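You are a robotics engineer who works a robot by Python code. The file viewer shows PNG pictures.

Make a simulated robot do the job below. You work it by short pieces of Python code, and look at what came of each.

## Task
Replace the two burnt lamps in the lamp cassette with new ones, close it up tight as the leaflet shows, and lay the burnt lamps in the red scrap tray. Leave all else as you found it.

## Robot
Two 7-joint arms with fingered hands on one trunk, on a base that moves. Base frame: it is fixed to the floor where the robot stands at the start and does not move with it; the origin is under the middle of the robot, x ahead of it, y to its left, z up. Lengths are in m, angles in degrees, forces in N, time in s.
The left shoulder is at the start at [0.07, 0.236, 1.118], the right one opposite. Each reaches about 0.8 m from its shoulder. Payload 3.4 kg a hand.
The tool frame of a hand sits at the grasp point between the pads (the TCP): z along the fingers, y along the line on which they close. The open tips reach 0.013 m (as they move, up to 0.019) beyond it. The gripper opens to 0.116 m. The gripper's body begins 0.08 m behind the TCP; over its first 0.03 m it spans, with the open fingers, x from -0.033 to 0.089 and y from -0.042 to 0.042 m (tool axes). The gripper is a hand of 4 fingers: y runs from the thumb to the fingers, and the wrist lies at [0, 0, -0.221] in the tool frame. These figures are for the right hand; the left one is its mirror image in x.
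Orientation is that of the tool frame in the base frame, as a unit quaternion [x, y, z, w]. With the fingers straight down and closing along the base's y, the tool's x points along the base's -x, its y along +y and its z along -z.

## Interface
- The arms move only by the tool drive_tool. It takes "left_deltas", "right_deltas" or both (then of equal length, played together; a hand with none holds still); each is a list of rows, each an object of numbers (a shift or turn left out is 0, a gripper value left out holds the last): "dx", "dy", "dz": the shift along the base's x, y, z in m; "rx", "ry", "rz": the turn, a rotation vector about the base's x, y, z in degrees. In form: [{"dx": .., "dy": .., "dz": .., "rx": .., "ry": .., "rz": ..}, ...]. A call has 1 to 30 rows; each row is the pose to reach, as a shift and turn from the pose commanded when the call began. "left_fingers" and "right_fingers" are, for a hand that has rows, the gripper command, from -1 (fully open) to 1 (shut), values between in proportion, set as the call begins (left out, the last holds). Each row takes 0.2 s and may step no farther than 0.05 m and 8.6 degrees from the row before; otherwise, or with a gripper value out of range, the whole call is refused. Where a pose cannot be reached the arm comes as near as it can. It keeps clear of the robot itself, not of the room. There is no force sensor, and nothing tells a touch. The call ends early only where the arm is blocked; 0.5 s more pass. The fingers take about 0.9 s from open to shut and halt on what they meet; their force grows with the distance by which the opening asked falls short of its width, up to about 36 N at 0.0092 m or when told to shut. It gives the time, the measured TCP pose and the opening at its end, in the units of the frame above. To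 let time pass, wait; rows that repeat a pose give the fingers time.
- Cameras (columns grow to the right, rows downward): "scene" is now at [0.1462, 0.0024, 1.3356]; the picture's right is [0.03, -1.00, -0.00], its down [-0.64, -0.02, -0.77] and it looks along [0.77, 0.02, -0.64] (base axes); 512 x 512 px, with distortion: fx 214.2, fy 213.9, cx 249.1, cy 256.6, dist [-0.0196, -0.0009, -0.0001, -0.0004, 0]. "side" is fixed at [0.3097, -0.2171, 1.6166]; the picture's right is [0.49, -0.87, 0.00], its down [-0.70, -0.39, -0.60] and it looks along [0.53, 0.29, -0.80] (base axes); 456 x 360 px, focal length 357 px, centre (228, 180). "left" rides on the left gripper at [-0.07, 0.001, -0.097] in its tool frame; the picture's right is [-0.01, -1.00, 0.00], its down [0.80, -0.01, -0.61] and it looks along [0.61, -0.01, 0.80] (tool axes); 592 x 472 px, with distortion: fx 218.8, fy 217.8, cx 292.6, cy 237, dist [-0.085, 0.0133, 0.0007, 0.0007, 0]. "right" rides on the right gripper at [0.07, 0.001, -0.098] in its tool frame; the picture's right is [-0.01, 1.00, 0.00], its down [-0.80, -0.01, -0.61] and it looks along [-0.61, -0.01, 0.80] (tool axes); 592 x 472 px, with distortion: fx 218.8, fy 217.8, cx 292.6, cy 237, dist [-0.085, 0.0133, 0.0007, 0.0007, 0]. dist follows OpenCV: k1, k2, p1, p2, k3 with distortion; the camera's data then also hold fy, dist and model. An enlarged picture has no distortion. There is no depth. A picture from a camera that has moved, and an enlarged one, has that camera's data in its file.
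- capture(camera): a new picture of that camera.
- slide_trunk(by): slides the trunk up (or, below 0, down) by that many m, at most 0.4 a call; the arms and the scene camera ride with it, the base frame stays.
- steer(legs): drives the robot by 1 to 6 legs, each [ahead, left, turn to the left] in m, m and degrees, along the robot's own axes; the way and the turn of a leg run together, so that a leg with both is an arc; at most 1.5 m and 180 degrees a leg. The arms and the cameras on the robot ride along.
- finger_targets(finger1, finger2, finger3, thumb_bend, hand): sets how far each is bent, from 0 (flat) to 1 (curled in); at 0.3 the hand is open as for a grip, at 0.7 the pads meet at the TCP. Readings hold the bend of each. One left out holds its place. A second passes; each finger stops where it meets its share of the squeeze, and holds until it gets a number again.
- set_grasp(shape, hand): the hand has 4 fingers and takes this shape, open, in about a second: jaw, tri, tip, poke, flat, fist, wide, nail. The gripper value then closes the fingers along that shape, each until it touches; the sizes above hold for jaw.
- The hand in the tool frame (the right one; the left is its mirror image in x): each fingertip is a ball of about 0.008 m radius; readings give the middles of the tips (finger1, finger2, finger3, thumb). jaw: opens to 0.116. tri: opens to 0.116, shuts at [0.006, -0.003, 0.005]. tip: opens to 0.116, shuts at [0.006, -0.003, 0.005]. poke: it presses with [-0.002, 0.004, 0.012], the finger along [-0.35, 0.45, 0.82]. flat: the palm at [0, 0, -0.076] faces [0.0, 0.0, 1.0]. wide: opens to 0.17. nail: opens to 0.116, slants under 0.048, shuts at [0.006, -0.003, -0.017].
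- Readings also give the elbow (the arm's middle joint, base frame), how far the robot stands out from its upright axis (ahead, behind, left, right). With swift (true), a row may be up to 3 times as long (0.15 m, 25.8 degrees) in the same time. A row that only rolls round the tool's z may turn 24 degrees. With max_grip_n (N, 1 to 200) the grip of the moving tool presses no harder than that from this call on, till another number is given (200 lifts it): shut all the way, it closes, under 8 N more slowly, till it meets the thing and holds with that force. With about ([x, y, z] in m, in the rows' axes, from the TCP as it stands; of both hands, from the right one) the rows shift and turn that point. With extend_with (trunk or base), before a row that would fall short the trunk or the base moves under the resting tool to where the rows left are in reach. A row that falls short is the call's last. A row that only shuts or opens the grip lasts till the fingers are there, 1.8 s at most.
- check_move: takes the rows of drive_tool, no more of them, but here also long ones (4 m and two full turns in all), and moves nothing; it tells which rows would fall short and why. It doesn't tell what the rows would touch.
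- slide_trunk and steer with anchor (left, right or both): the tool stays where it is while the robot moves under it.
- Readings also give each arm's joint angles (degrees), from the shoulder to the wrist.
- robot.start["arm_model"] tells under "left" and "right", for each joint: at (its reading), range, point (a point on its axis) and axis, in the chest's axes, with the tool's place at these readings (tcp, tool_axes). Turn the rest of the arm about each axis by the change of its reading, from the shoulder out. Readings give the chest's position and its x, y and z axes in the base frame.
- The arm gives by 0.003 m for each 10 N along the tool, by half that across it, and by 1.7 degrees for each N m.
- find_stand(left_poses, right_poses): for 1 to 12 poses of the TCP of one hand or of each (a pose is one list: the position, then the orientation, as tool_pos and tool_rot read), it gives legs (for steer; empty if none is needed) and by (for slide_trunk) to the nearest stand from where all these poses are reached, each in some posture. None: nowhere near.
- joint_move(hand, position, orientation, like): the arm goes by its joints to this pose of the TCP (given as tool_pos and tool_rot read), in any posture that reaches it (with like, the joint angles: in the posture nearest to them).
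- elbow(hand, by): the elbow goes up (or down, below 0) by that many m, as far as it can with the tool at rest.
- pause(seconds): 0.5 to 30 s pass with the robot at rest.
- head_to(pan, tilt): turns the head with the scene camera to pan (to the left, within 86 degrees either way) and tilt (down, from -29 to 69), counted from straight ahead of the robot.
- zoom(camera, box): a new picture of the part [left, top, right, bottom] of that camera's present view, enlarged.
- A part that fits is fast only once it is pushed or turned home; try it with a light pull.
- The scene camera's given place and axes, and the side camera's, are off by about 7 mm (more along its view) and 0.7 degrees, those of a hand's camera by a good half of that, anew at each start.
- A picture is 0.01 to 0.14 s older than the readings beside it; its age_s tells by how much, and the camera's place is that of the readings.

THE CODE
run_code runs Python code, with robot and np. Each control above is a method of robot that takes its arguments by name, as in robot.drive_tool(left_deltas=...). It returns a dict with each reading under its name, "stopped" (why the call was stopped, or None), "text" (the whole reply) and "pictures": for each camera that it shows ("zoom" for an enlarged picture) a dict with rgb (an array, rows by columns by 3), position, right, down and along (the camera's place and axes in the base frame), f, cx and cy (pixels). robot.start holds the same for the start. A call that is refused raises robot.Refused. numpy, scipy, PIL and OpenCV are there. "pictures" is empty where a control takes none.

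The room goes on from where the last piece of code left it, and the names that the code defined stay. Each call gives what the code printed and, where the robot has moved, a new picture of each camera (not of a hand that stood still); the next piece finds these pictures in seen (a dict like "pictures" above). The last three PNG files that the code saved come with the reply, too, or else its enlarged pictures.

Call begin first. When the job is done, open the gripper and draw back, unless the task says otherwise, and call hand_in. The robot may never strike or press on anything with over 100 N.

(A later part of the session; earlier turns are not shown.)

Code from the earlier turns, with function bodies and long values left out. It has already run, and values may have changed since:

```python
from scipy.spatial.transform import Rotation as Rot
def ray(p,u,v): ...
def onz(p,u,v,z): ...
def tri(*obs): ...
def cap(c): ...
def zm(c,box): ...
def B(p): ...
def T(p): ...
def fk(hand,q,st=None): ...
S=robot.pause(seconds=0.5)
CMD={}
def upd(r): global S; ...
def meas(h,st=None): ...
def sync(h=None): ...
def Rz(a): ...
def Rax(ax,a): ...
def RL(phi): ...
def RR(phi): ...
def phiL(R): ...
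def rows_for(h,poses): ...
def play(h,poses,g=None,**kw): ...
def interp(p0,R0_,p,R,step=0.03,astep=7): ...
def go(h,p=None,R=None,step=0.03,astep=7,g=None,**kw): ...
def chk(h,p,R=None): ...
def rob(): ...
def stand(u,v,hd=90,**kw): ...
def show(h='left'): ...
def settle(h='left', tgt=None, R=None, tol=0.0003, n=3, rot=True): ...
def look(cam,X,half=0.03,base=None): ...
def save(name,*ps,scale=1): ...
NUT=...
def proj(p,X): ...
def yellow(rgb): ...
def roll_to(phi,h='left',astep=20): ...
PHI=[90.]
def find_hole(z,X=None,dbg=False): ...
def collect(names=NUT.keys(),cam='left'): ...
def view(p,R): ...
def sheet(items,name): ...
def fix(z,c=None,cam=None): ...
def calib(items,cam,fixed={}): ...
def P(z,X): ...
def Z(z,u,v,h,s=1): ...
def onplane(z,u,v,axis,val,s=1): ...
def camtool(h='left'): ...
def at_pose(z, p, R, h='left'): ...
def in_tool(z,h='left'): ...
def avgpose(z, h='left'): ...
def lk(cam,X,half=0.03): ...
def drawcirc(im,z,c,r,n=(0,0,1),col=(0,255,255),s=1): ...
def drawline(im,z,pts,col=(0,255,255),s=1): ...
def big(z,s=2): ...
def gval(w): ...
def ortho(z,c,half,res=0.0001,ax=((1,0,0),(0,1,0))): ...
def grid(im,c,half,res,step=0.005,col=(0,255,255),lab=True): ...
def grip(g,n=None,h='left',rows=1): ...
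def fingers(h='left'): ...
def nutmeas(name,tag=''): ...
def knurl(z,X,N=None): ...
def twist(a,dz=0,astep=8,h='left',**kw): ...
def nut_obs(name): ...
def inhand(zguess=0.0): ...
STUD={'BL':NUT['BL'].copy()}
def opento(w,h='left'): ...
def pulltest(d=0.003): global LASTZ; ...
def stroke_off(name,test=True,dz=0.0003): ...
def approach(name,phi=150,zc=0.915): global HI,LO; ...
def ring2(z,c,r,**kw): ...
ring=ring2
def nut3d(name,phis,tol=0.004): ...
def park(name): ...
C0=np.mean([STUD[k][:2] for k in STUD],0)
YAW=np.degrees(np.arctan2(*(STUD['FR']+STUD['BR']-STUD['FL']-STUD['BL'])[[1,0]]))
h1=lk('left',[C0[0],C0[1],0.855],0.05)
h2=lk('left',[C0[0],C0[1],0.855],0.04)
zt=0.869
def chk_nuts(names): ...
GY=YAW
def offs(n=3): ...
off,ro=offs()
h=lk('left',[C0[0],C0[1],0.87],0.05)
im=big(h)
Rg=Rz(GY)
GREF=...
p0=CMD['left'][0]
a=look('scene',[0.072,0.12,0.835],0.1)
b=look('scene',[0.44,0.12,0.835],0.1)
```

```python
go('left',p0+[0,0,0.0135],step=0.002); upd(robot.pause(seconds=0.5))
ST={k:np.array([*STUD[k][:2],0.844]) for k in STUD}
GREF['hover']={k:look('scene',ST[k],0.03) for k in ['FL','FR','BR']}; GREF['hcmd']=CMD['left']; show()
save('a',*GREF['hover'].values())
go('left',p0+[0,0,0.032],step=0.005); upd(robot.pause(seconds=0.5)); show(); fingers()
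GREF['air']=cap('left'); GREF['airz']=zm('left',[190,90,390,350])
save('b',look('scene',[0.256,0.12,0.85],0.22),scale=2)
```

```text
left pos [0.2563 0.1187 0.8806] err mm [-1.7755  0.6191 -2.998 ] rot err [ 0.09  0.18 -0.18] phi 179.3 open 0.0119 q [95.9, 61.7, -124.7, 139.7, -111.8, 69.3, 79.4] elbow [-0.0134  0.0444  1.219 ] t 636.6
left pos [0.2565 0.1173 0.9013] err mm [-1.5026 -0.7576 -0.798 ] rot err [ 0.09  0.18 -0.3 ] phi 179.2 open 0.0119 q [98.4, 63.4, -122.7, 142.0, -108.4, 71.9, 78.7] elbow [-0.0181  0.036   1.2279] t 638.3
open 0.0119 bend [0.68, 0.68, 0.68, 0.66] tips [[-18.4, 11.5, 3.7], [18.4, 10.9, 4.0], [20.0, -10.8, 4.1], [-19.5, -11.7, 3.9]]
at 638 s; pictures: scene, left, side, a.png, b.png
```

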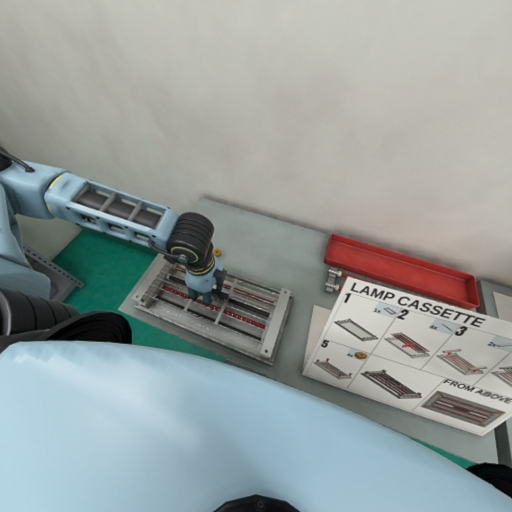

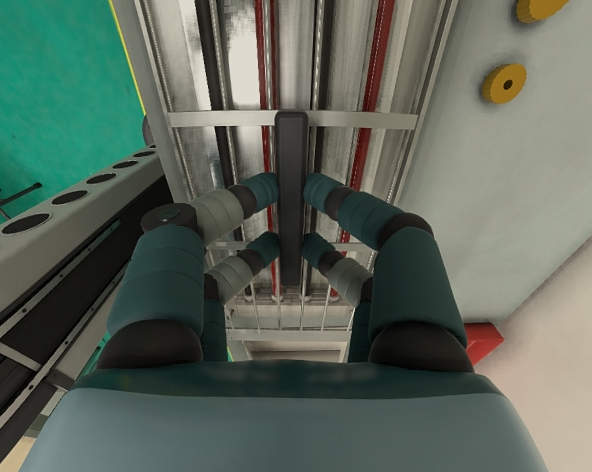

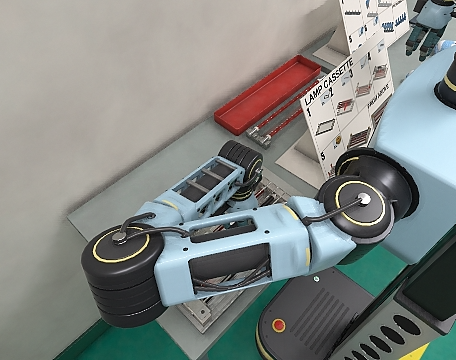

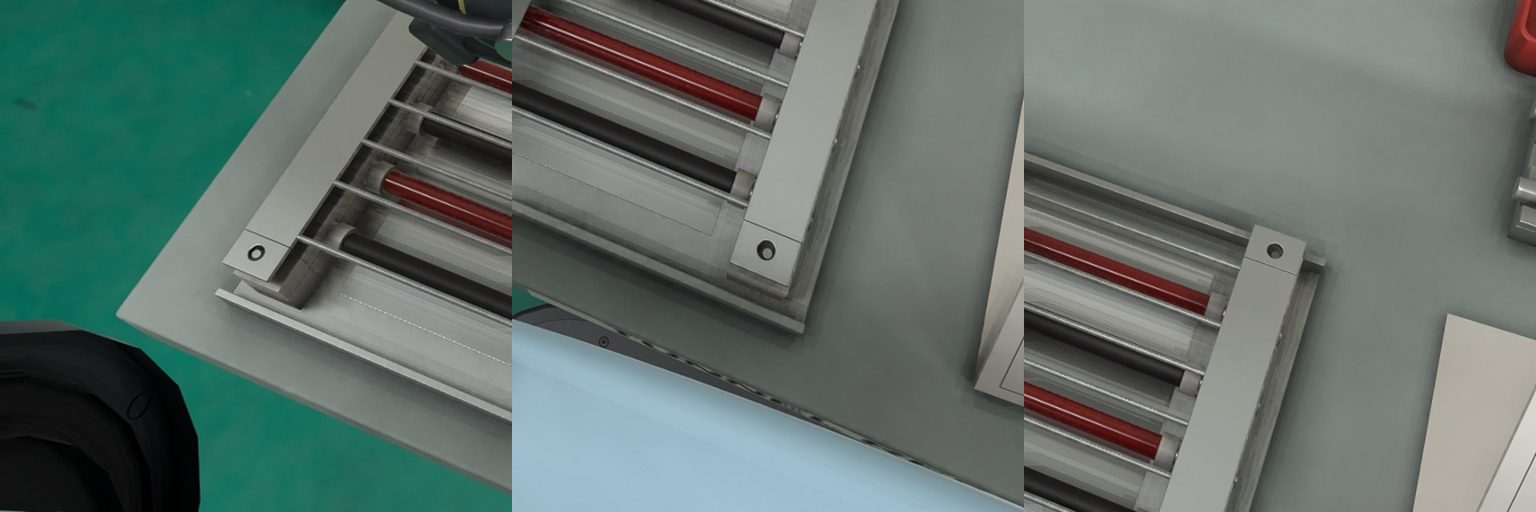

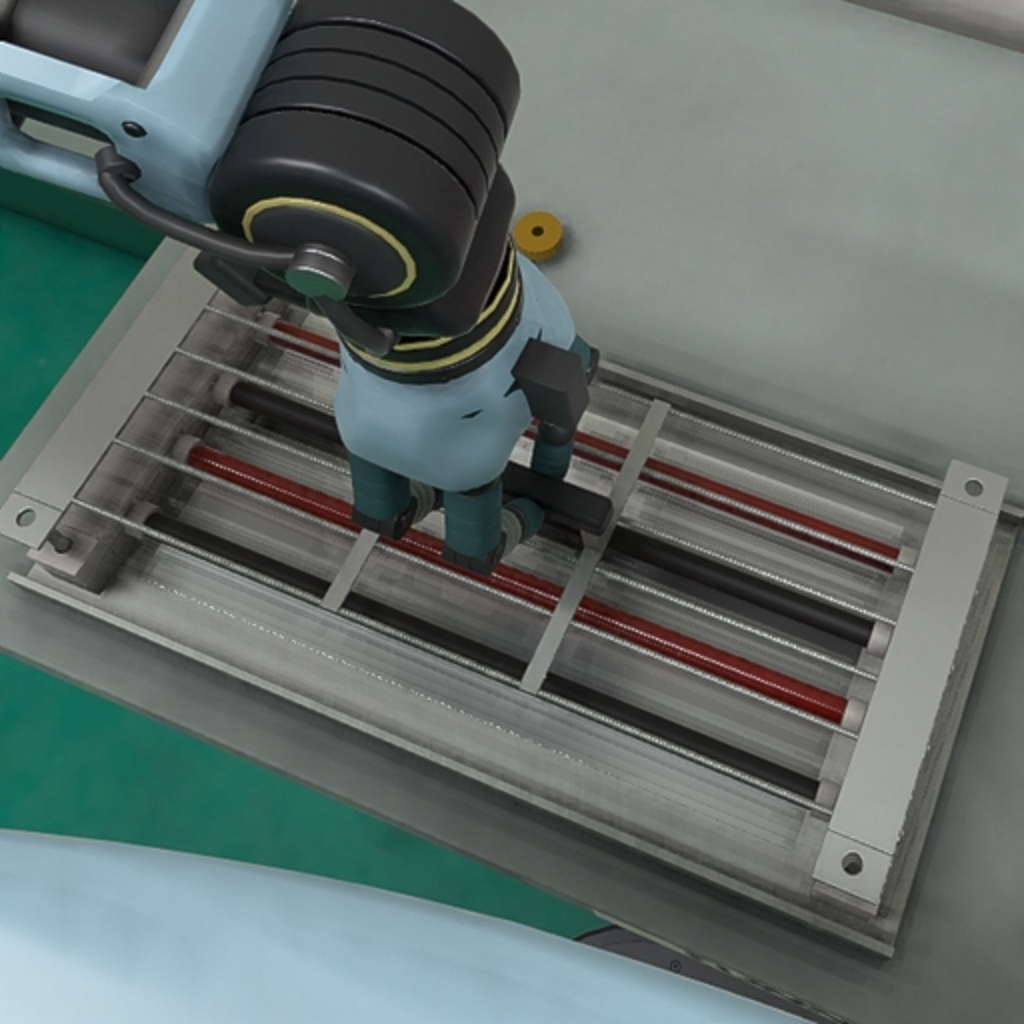

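```python
sc=fix(dict(cap('scene'),cam='scene'))
zc=lk('scene',[0.1,0.45,0.8],0.16); im=big(zc)
drawline(im,zc,[(0,0.3,0.8),(0,0.5,0.8),(0.4,0.5,0.8)],s=2); drawline(im,zc,[(0.017,0.311,0.8),(0.017,0.489,0.8),(0.413,0.489,0.8),(0.413,0.311,0.8),(0.017,0.311,0.8)],col=(255,0,255),s=2); save('a',im)
print(chk('left',[0.215,0.40,0.836]))
```

```text
every row is in reach
left fingertips at the last pose, as now bent (base frame): [[0.694, 0.246, 0.83], [0.731, 0.235, 0.83], [0.737, 0.257, 0.83], [0.701, 0.268, 0.83]]
at 638 s; pictures: scene, side, a.png
```

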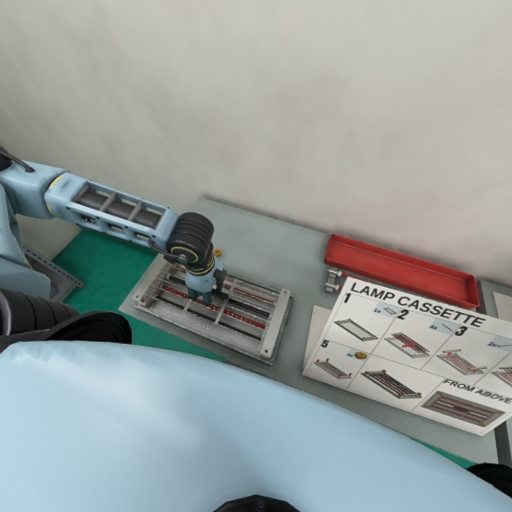

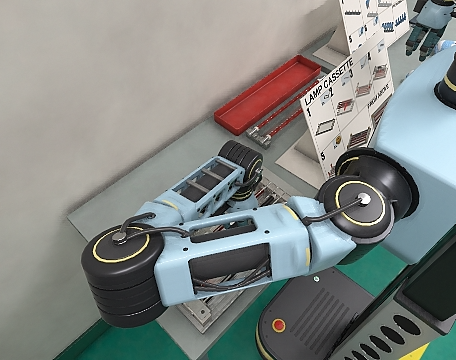

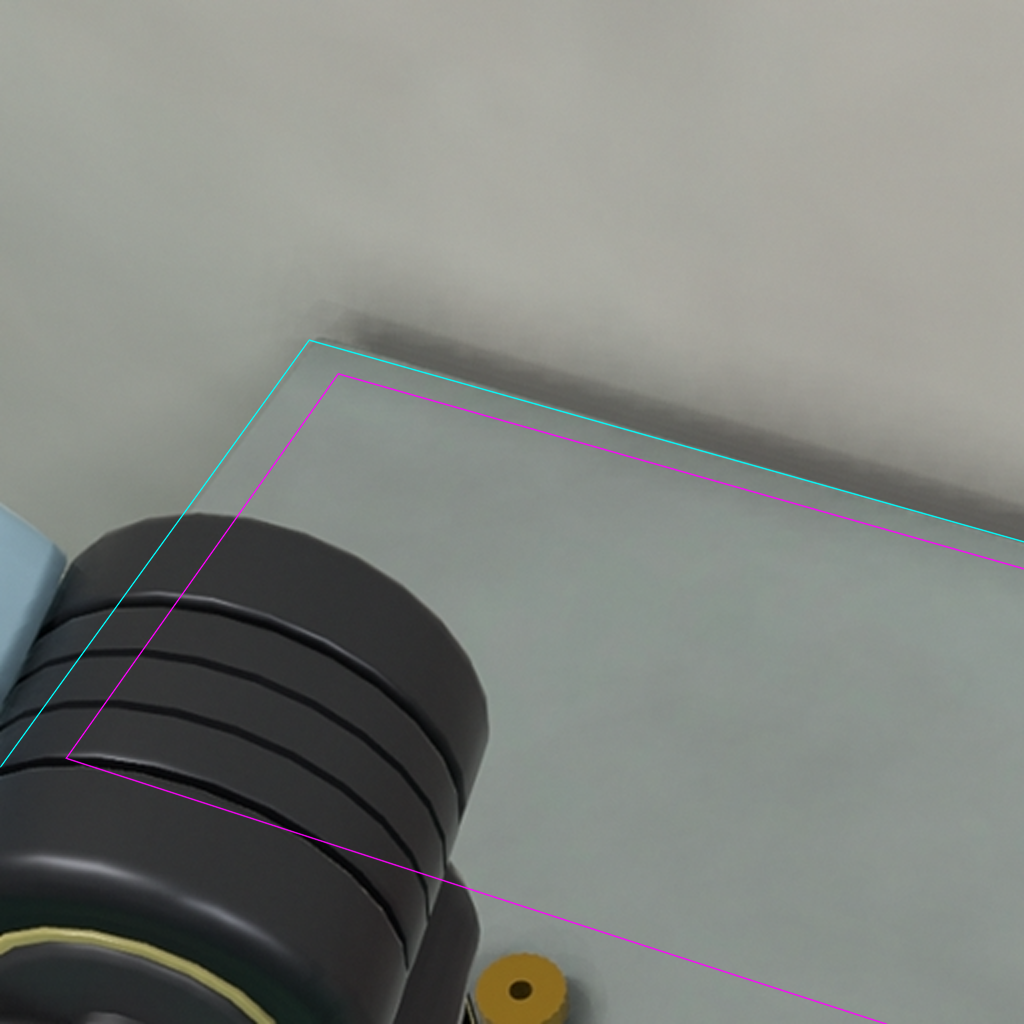

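```python
go('left',[0.245,0.22,0.915],step=0.015); go('left',[0.215,0.40,0.915],step=0.02); go('left',[0.215,0.40,0.85],step=0.012); upd(robot.pause(seconds=0.5)); show()
c=cap('left'); c['st']=S; off=avgpose(c)[0]-CMD['left'][0]; print(off)
go('left',[0.215,0.40,0.840-off[2]],step=0.004); upd(robot.pause(seconds=0.5)); show(); a=zm('left',[190,90,390,350])
go('left',[0.215,0.40,0.836-off[2]],step=0.002); upd(robot.pause(seconds=0.5)); show(); b=zm('left',[190,90,390,350])
save('a',GREF['airz'],a,b)
```

```text
left pos [0.2138 0.4023 0.8471] err mm [-1.1726  2.2812 -2.9   ] rot err [ 0.07  0.29 -0.41] phi 179.1 open 0.0119 q [82.9, 30.3, -109.1, 61.3, -84.8, 67.0, 29.3] elbow [0.1001 0.1417 1.1884] t 644.9
[-0.0014  0.0017 -0.0031]
left pos [0.2141 0.4017 0.8411] err mm [-0.9178  1.7288 -2.0092] rot err [ 0.07  0.29 -0.41] phi 179.1 open 0.0119 q [82.0, 29.6, -109.1, 60.0, -84.8, 66.4, 28.7] elbow [0.1022 0.1407 1.182 ] t 646.2
left pos [0.2153 0.4025 0.8378] err mm [ 0.327   2.4841 -1.3092] rot err [ 0.07  0.29 -0.41] phi 179.1 open 0.0119 q [81.5, 29.1, -109.1, 59.3, -84.8, 66.2, 28.6] elbow [0.1066 0.1402 1.1807] t 647.4
at 647 s; pictures: scene, left, side, a.png
```

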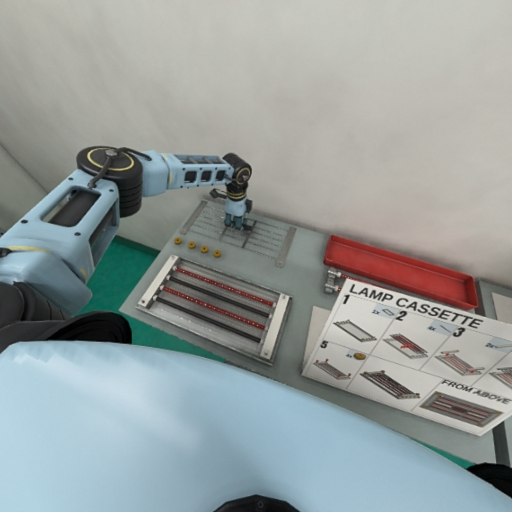

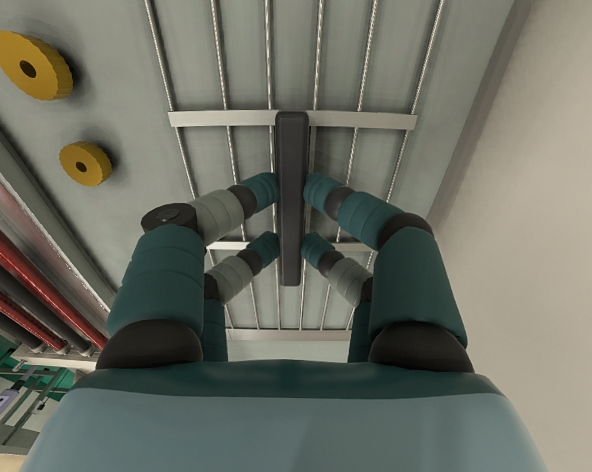

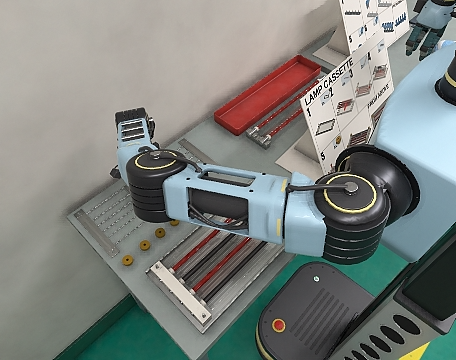

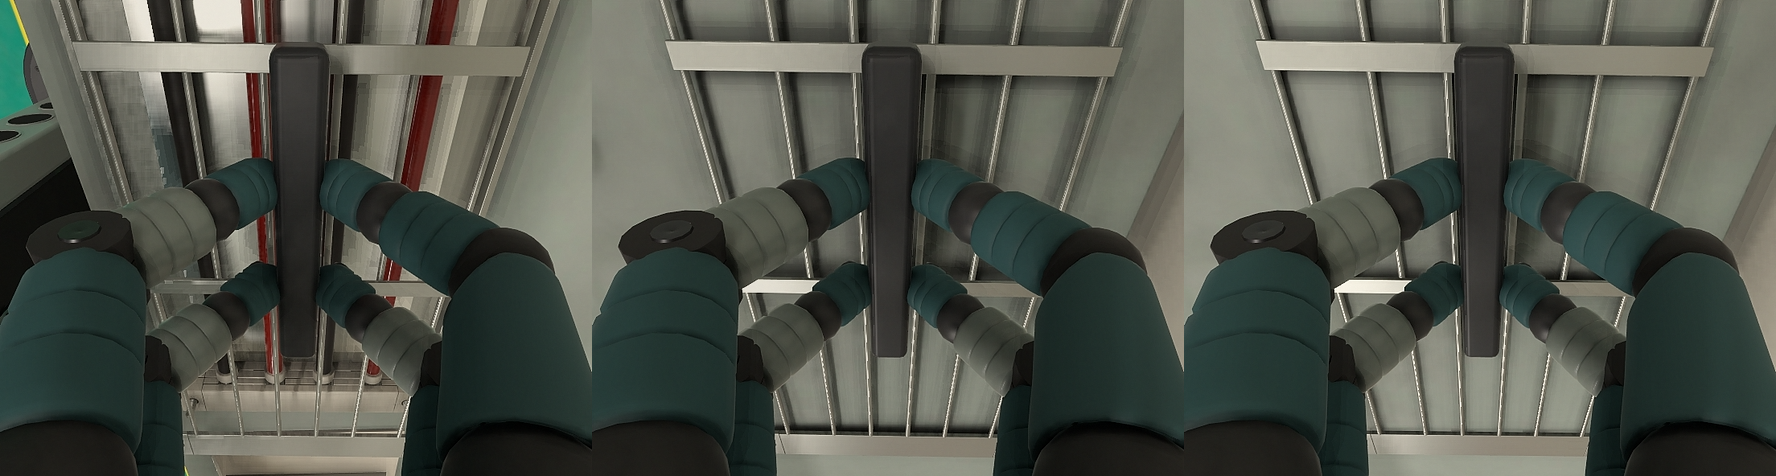

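```python
go('left',CMD['left'][0]-[0,0,0.0012]); upd(robot.pause(seconds=0.5)); show()
GREF['park_cmd']=CMD['left']; GREF['park_meas']=meas('left')
opento(0.045); upd(robot.pause(seconds=0.5)); fingers(); show(); b=zm('left',[190,90,390,350]); GREF['park_z']=b
go('left',CMD['left'][0]+[0,0,0.07],step=0.015)
go('left',[0.2,0.25,0.92]); twist(90+YAW-PHI[0],astep=20)
BARL=(ST['FL']+ST['BL'])/2; BARR=(ST['FR']+ST['BR'])/2
go('left',[BARL[0],BARL[1]+0.03,0.90]); upd(robot.pause(seconds=0.5)); show()
z=lk('left',[BARL[0],BARL[1]+0.02,0.83],0.085); save('a',z,scale=2); save('b',b,lk('scene',[0.215,0.40,0.81],0.22))
```

```text
left pos [0.2154 0.4025 0.8377] err mm [ 0.4235  2.5105 -0.2092] rot err [ 0.07  0.29 -0.41] phi 179.1 open 0.0119 q [81.5, 29.1, -109.1, 59.1, -84.8, 66.2, 28.5] elbow [0.1038 0.1409 1.1804] t 648.4
open 0.0458 bend [0.55, 0.55, 0.55, 0.54] tips [[-18.6, 30.0, 3.7], [18.7, 30.1, 3.8], [18.4, -30.1, 4.2], [-19.4, -30.4, 3.7]]
left pos [0.2142 0.4018 0.835 ] err mm [-0.8213  1.7552 -2.9092] rot err [ 0.07  0.29 -0.41] phi 179.1 open 0.0458 q [81.4, 29.1, -109.1, 59.2, -84.9, 66.0, 28.6] elbow [0.1038 0.1409 1.1804] t 650.5
left pos [0.0711 0.1502 0.8988] err mm [-0.7932  0.2022 -1.2   ] rot err [ 0.03 -0.12  0.02] phi 89.5 open 0.0458 q [95.7, 96.1, -117.1, 126.5, -103.5, 73.0, -59.2] elbow [-0.0576 -0.1116  1.2128] t 658.4
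at 658 s; pictures: scene, left, side, a.png, b.png
```

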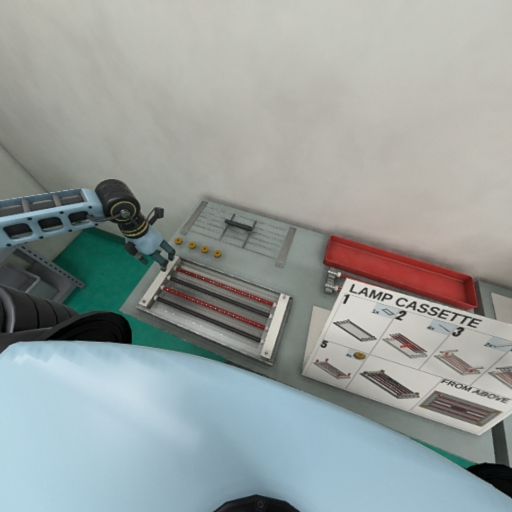

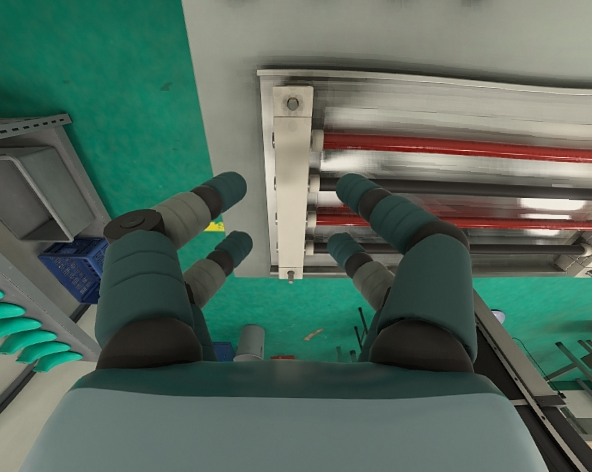

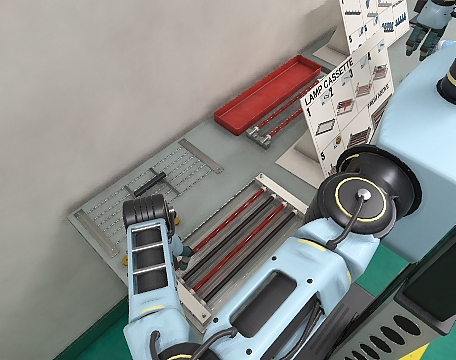

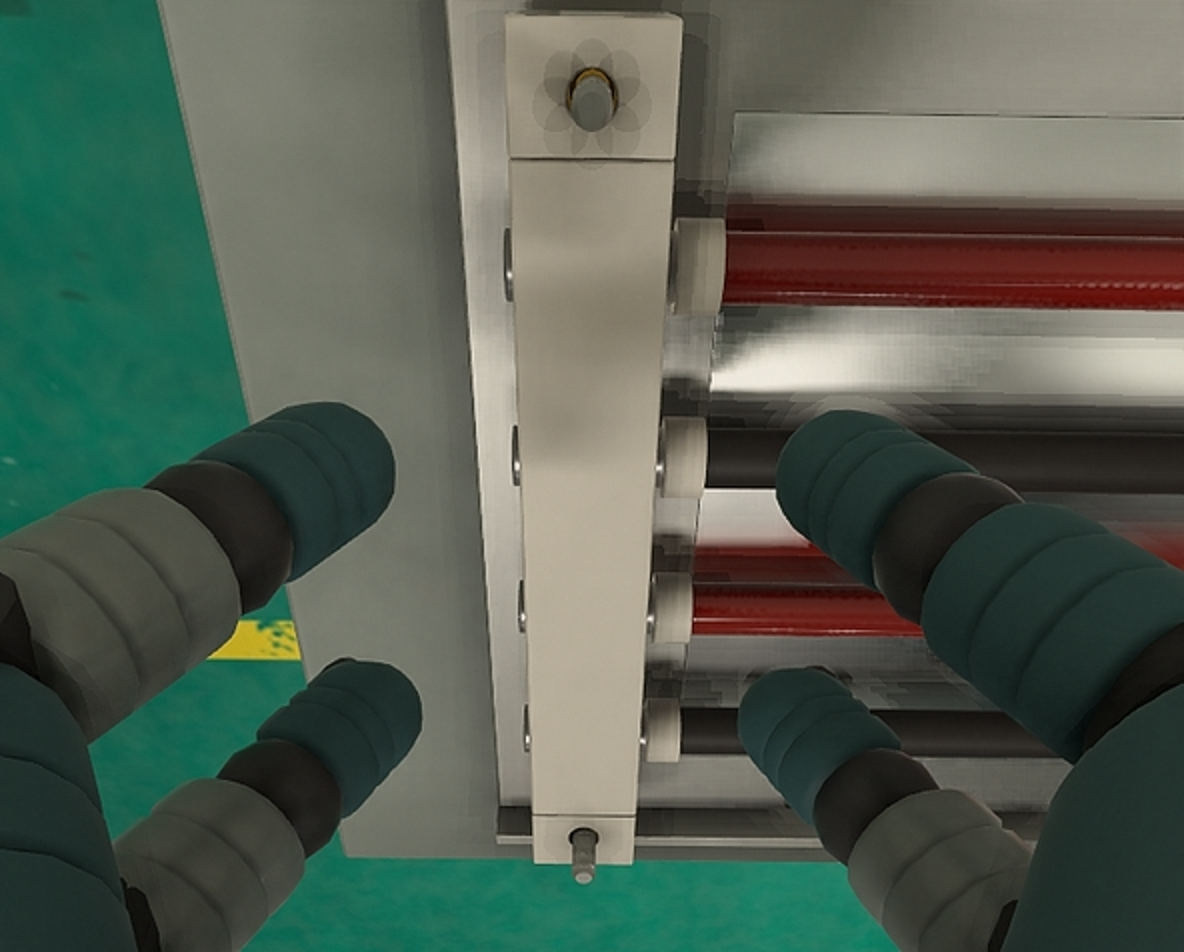

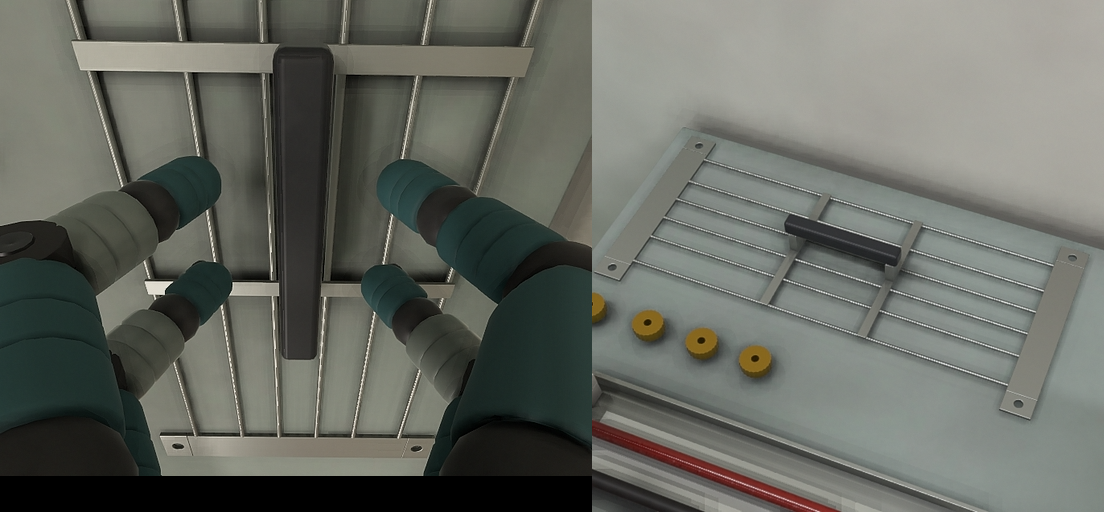

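```python
ev=Rz(YAW)@np.array([0,1.,0]); eu=Rz(YAW)@np.array([1.,0,0])
gl=BARL+ev*0.01775
opento(0.042)
go('left',[gl[0],gl[1],0.862],step=0.012); off,ro=offs(2)
z=lk('left',[gl[0],gl[1],0.83],0.04); zn=lk('left',ST['BL'],0.02); zf=lk('left',ST['FL'],0.02)
o1=ortho(z,[gl[0],gl[1],0.831],(0.03,0.04),0.0001); o2=ortho(z,[gl[0],gl[1],0.820],(0.03,0.04),0.0001)
save('a',grid(o1,[gl[0],gl[1]],(0.03,0.04),0.0001),grid(o2,[gl[0],gl[1]],(0.03,0.04),0.0001)); save('b',zn,zf,scale=1.5)
```

```text
offs [[-0.5, -0.6, -2.4], [0.2, 0.4, -1.0]] [ 0.08 -0.11 -0.05]
at 663 s; pictures: scene, left, side, a.png, b.png
```

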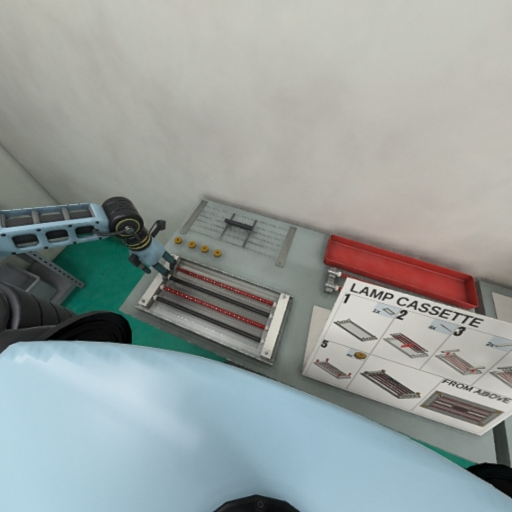

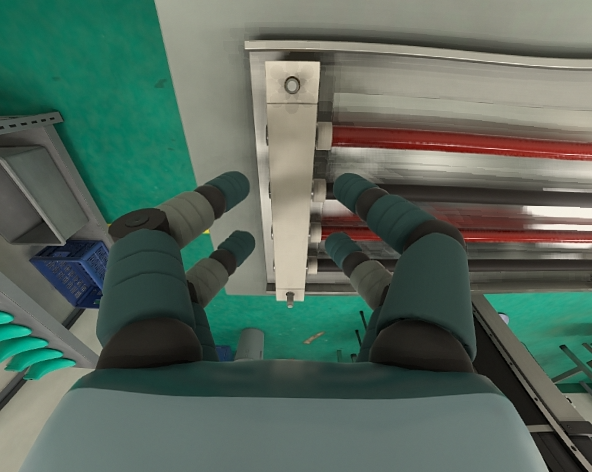

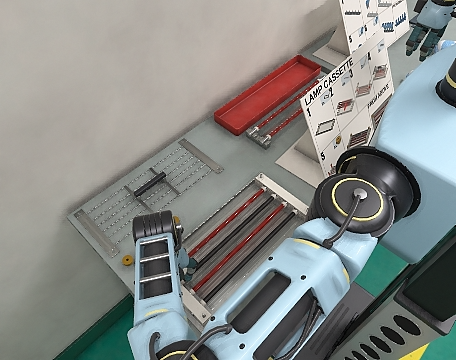

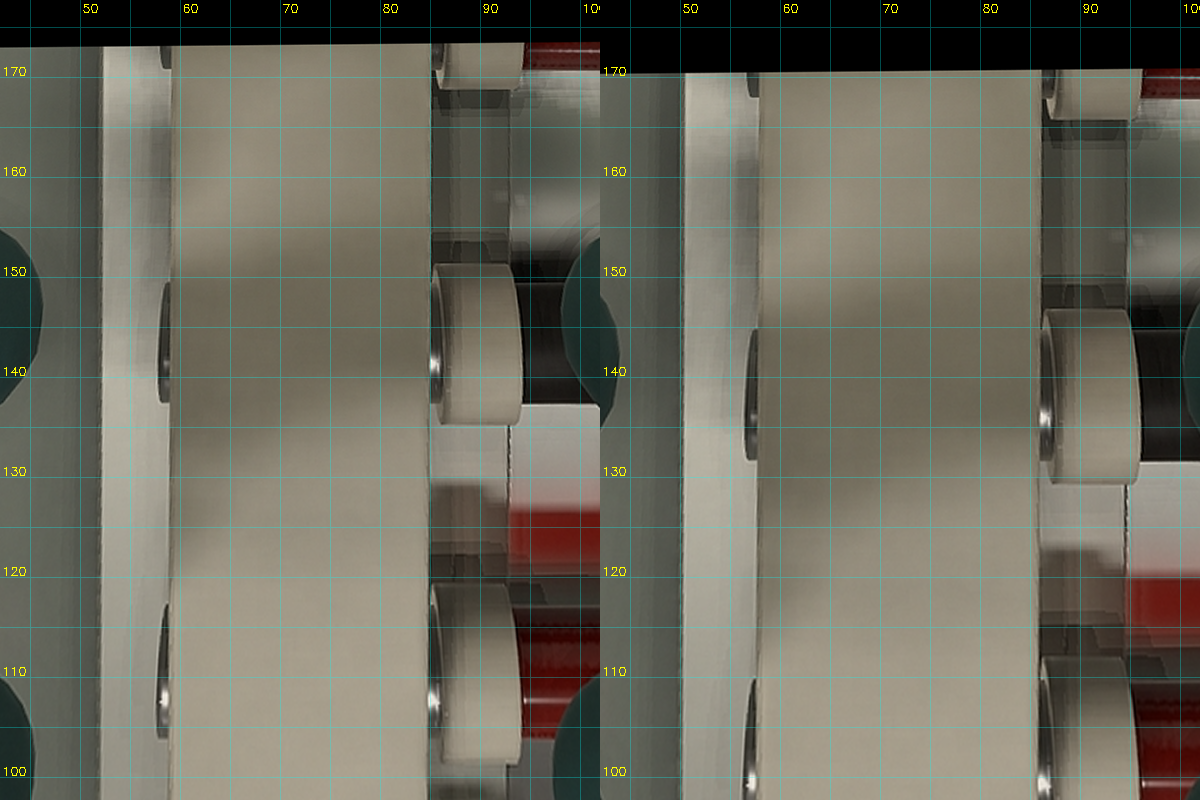

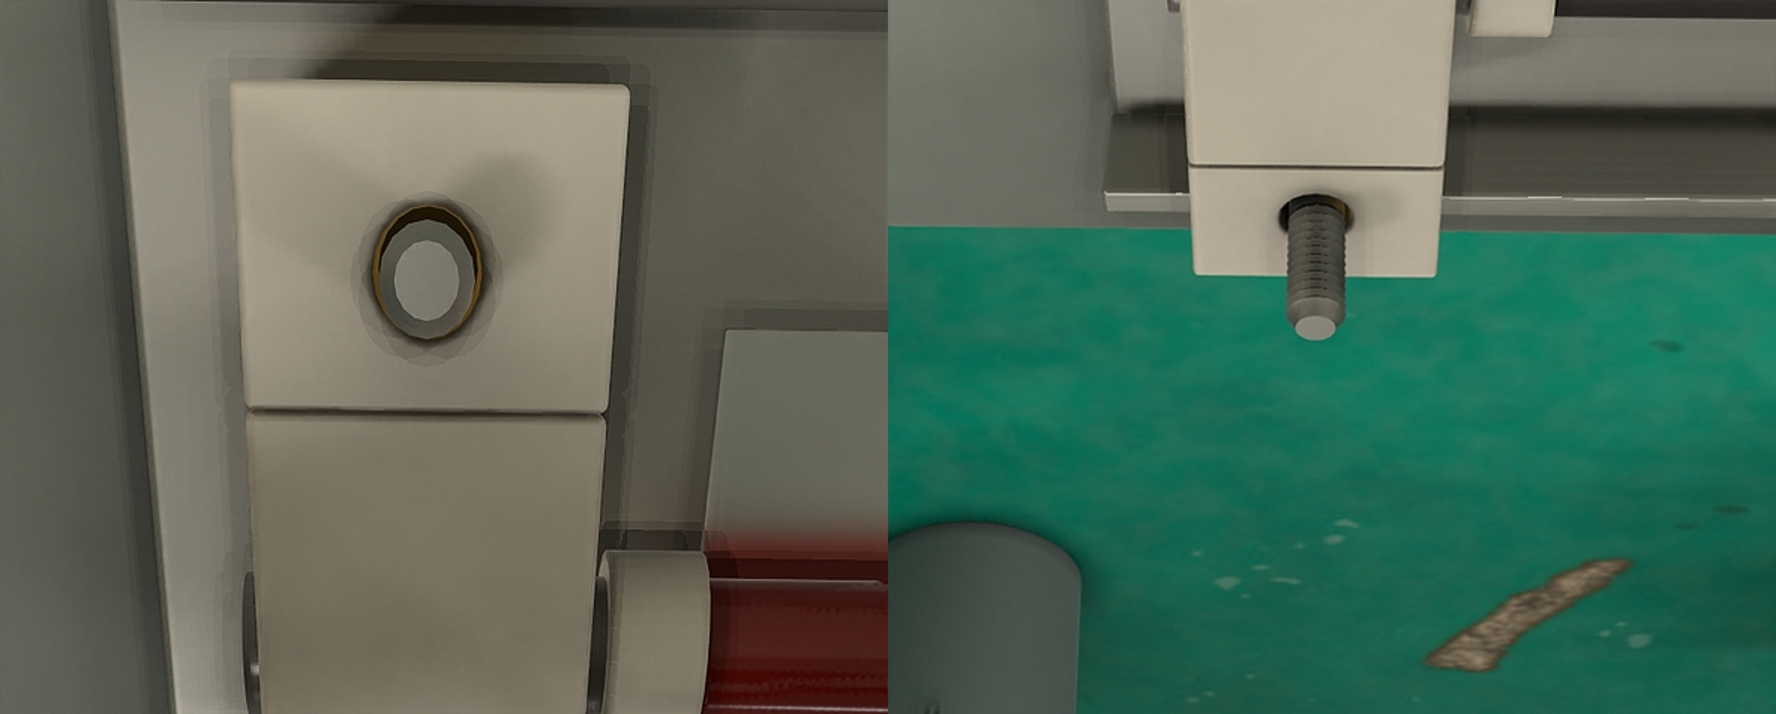

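```python
print('stud top FL',onplane(zf,1315-888,328,1,STUD['FL'][1],1.5),'hole FL',onplane(zf,1316-888,217,1,STUD['FL'][1],1.5),'stud BL',Z(zn,427,280,0.844,1.5),'hole BL',Z(zn,427,272,0.831,1.5))
go('left',np.array([gl[0],gl[1],0.8325])-[0,0,-0.0012],step=0.006); upd(robot.pause(seconds=0.5)); show()
z0=lk('left',[gl[0],gl[1],0.83],0.04)
grip(1,15,rows=3); upd(robot.pause(seconds=0.7)); fingers(); show()
z1=lk('left',[gl[0],gl[1],0.83],0.04); save('a',z0,z1,scale=1.5)
```

```text
stud top FL [0.0716 0.0399 0.8446] hole FL [0.0715 0.0399 0.8312] stud BL [0.0723 0.2004 0.844 ] hole BL [0.0722 0.2005 0.831 ]
left pos [0.0704 0.1378 0.8332] err mm [-1.5539  0.0417 -0.5   ] rot err [ 0.17  0.06 -0.14] phi 89.4 open 0.042 q [88.6, 91.6, -123.1, 121.9, -109.8, 61.0, -56.3] elbow [-0.0588 -0.093   1.2095] t 665.2
open 0.023 bend [0.63, 0.63, 0.63, 0.62] tips [[-18.8, 18.0, 3.5], [19.3, 18.2, 4.3], [18.8, -17.9, 4.6], [-18.3, -18.3, 4.1]]
left pos [0.0709 0.1378 0.8329] err mm [-1.1417  0.0508 -0.8   ] rot err [ 0.03 -0.12  0.11] phi 89.6 open 0.023 q [88.6, 91.6, -123.1, 121.9, -109.8, 61.0, -56.1] elbow [-0.0551 -0.0931  1.2074] t 667.6
at 668 s; pictures: scene, left, side, a.png
```

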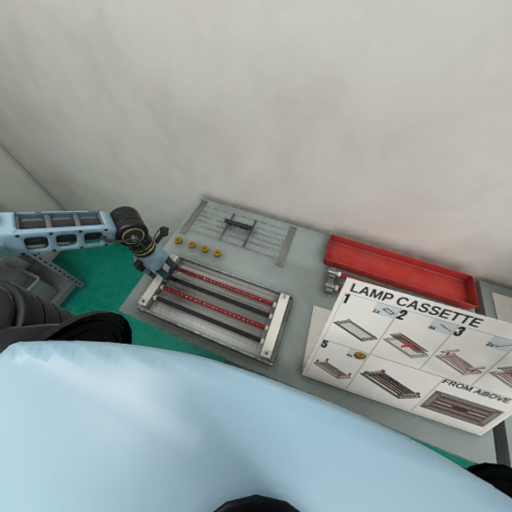

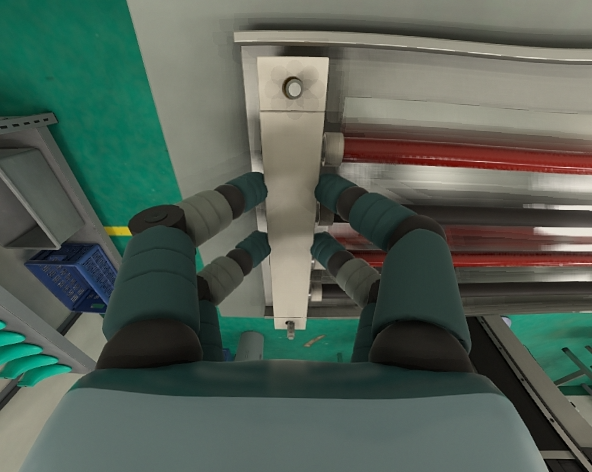

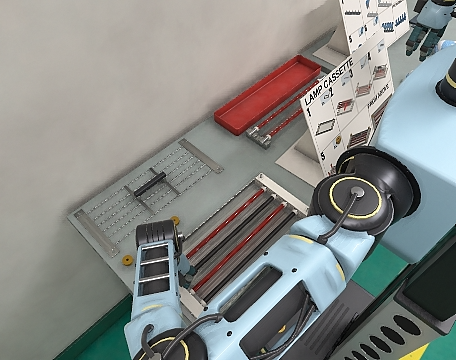

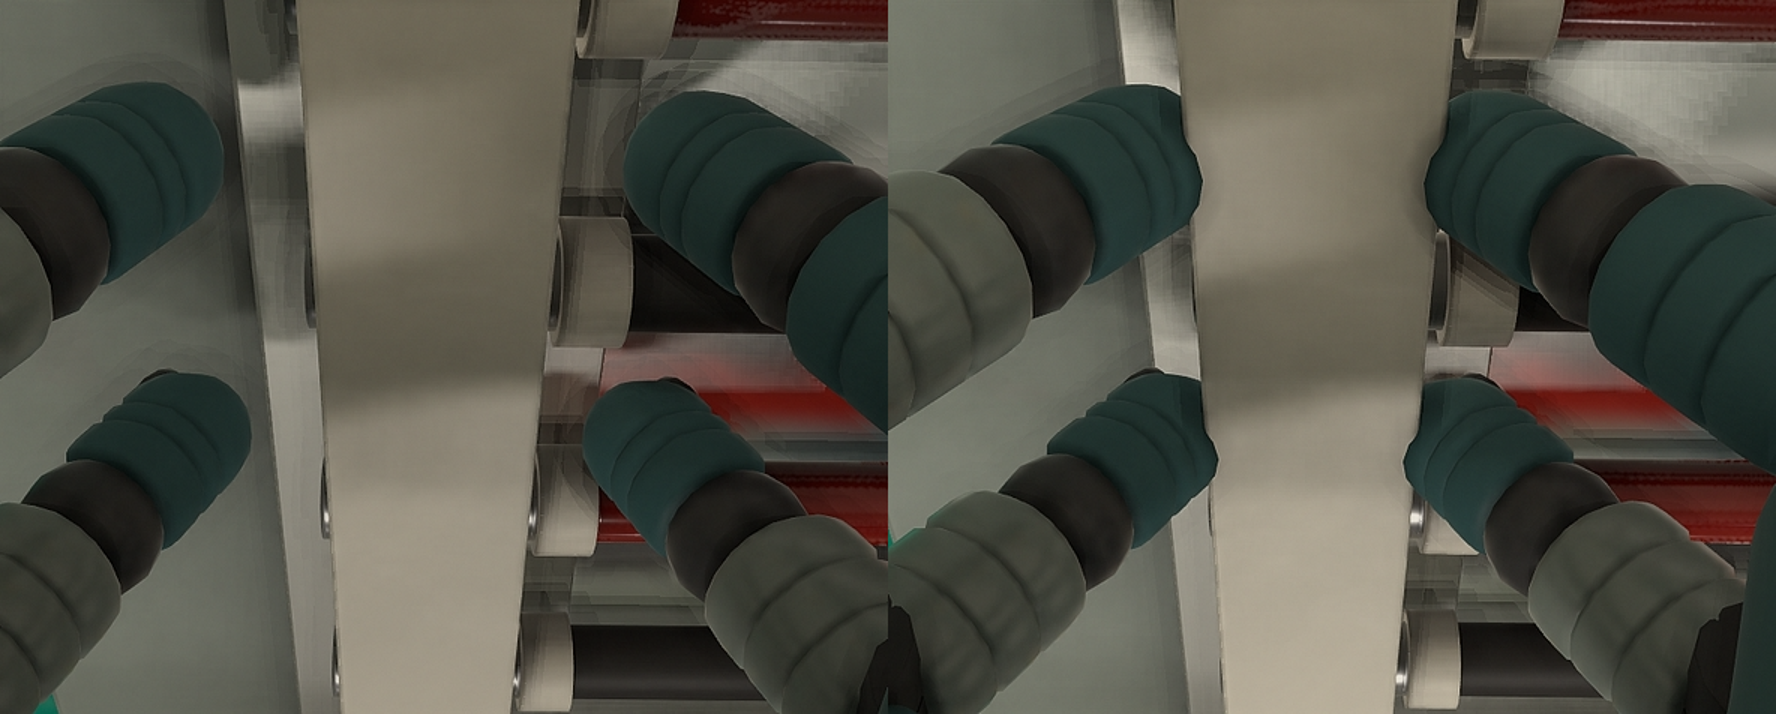

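```python
BREF={'L':dict(cmd=CMD['left'],meas=meas('left'),img=zm('left',[192,40,392,360]))}
p0=CMD['left'][0]
go('left',p0+[0,0,0.010],step=0.002); upd(robot.pause(seconds=0.5)); fingers(); show(); a=zm('left',[192,40,392,360])
save('a',BREF['L']['img'],a)
```

```text
open 0.023 bend [0.63, 0.63, 0.63, 0.62] tips [[-18.8, 18.0, 3.5], [19.3, 18.2, 4.3], [18.8, -17.9, 4.6], [-18.3, -18.3, 4.1]]
left pos [0.07   0.1372 0.8426] err mm [-2.0271 -0.5024 -1.1   ] rot err [ 0.19 -0.1   0.11] phi 89.6 open 0.023 q [89.2, 93.0, -121.8, 123.4, -109.3, 62.9, -56.6] elbow [-0.0558 -0.1041  1.2097] t 669.6
at 670 s; pictures: scene, left, side, a.png
```

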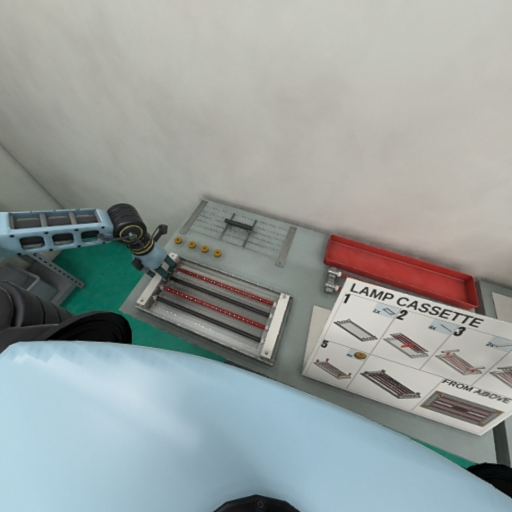

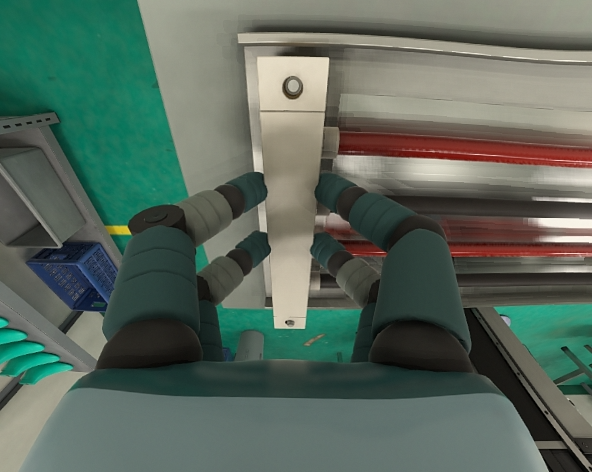

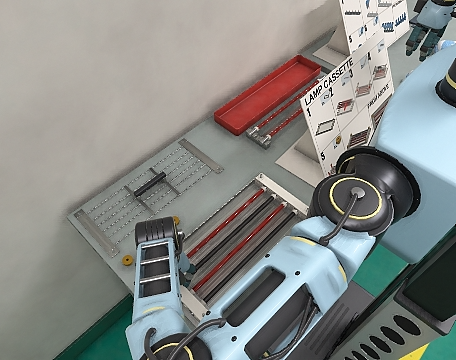

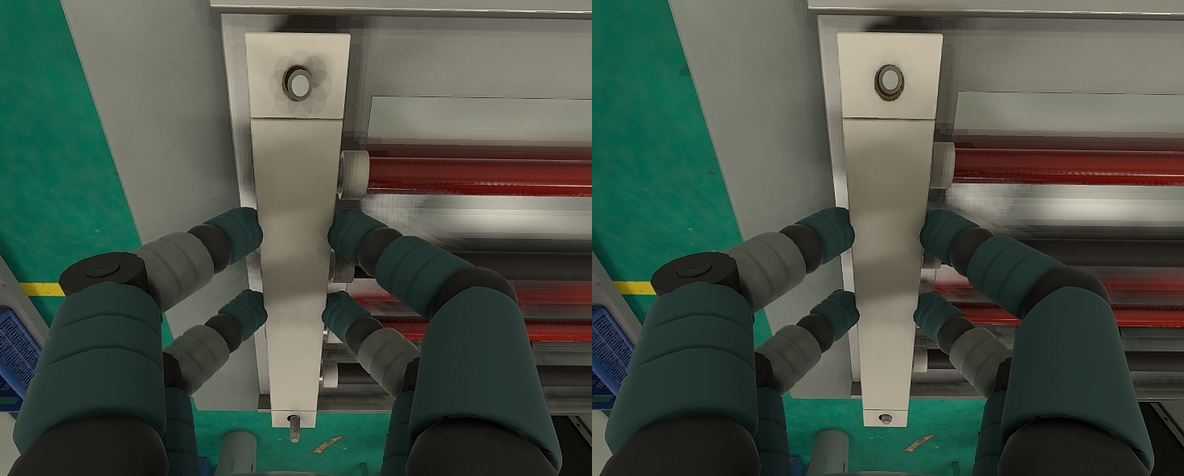

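```python
go('left',p0+[0,0,0.028],step=0.003); upd(robot.pause(seconds=0.5)); BREF['L']['hover']=(lk('left',ST['BL'],0.02),lk('left',ST['FL'],0.02)); show()
go('left',p0+[0,0,0.065],step=0.008); a=zm('left',[192,40,392,360])
go('left',[0.16,0.22,0.90],step=0.02); twist(90-YAW,astep=8); go('left',[0.307,0.267,0.90],RL(180),step=0.02); PHI[0]=180
go('left',[0.307,0.267,0.828],step=0.012); off,ro=offs(1); b=zm('left',[192,40,392,360]); show()
save('a',*BREF['L']['hover']); save('b',a,b)
```

```text
left pos [0.0696 0.1371 0.8606] err mm [-2.4129 -0.608  -1.1   ] rot err [ 0.1  -0.03 -0.05] phi 89.5 open 0.0231 q [90.3, 95.2, -119.4, 125.2, -107.8, 66.3, -57.9] elbow [-0.057  -0.1085  1.2089] t 671.8
offs [[0.1, -0.3, -0.6]] [-0.01  0.23 -0.42]
left pos [0.3071 0.2672 0.8271] err mm [ 0.0768  0.1995 -0.9   ] rot err [-0.03  0.23 -0.44] phi 179.6 open 0.023 q [81.0, 36.9, -110.6, 98.8, -102.2, 65.8, 64.4] elbow [0.0725 0.1196 1.1789] t 683.2
at 683 s; pictures: scene, left, side, a.png, b.png
```

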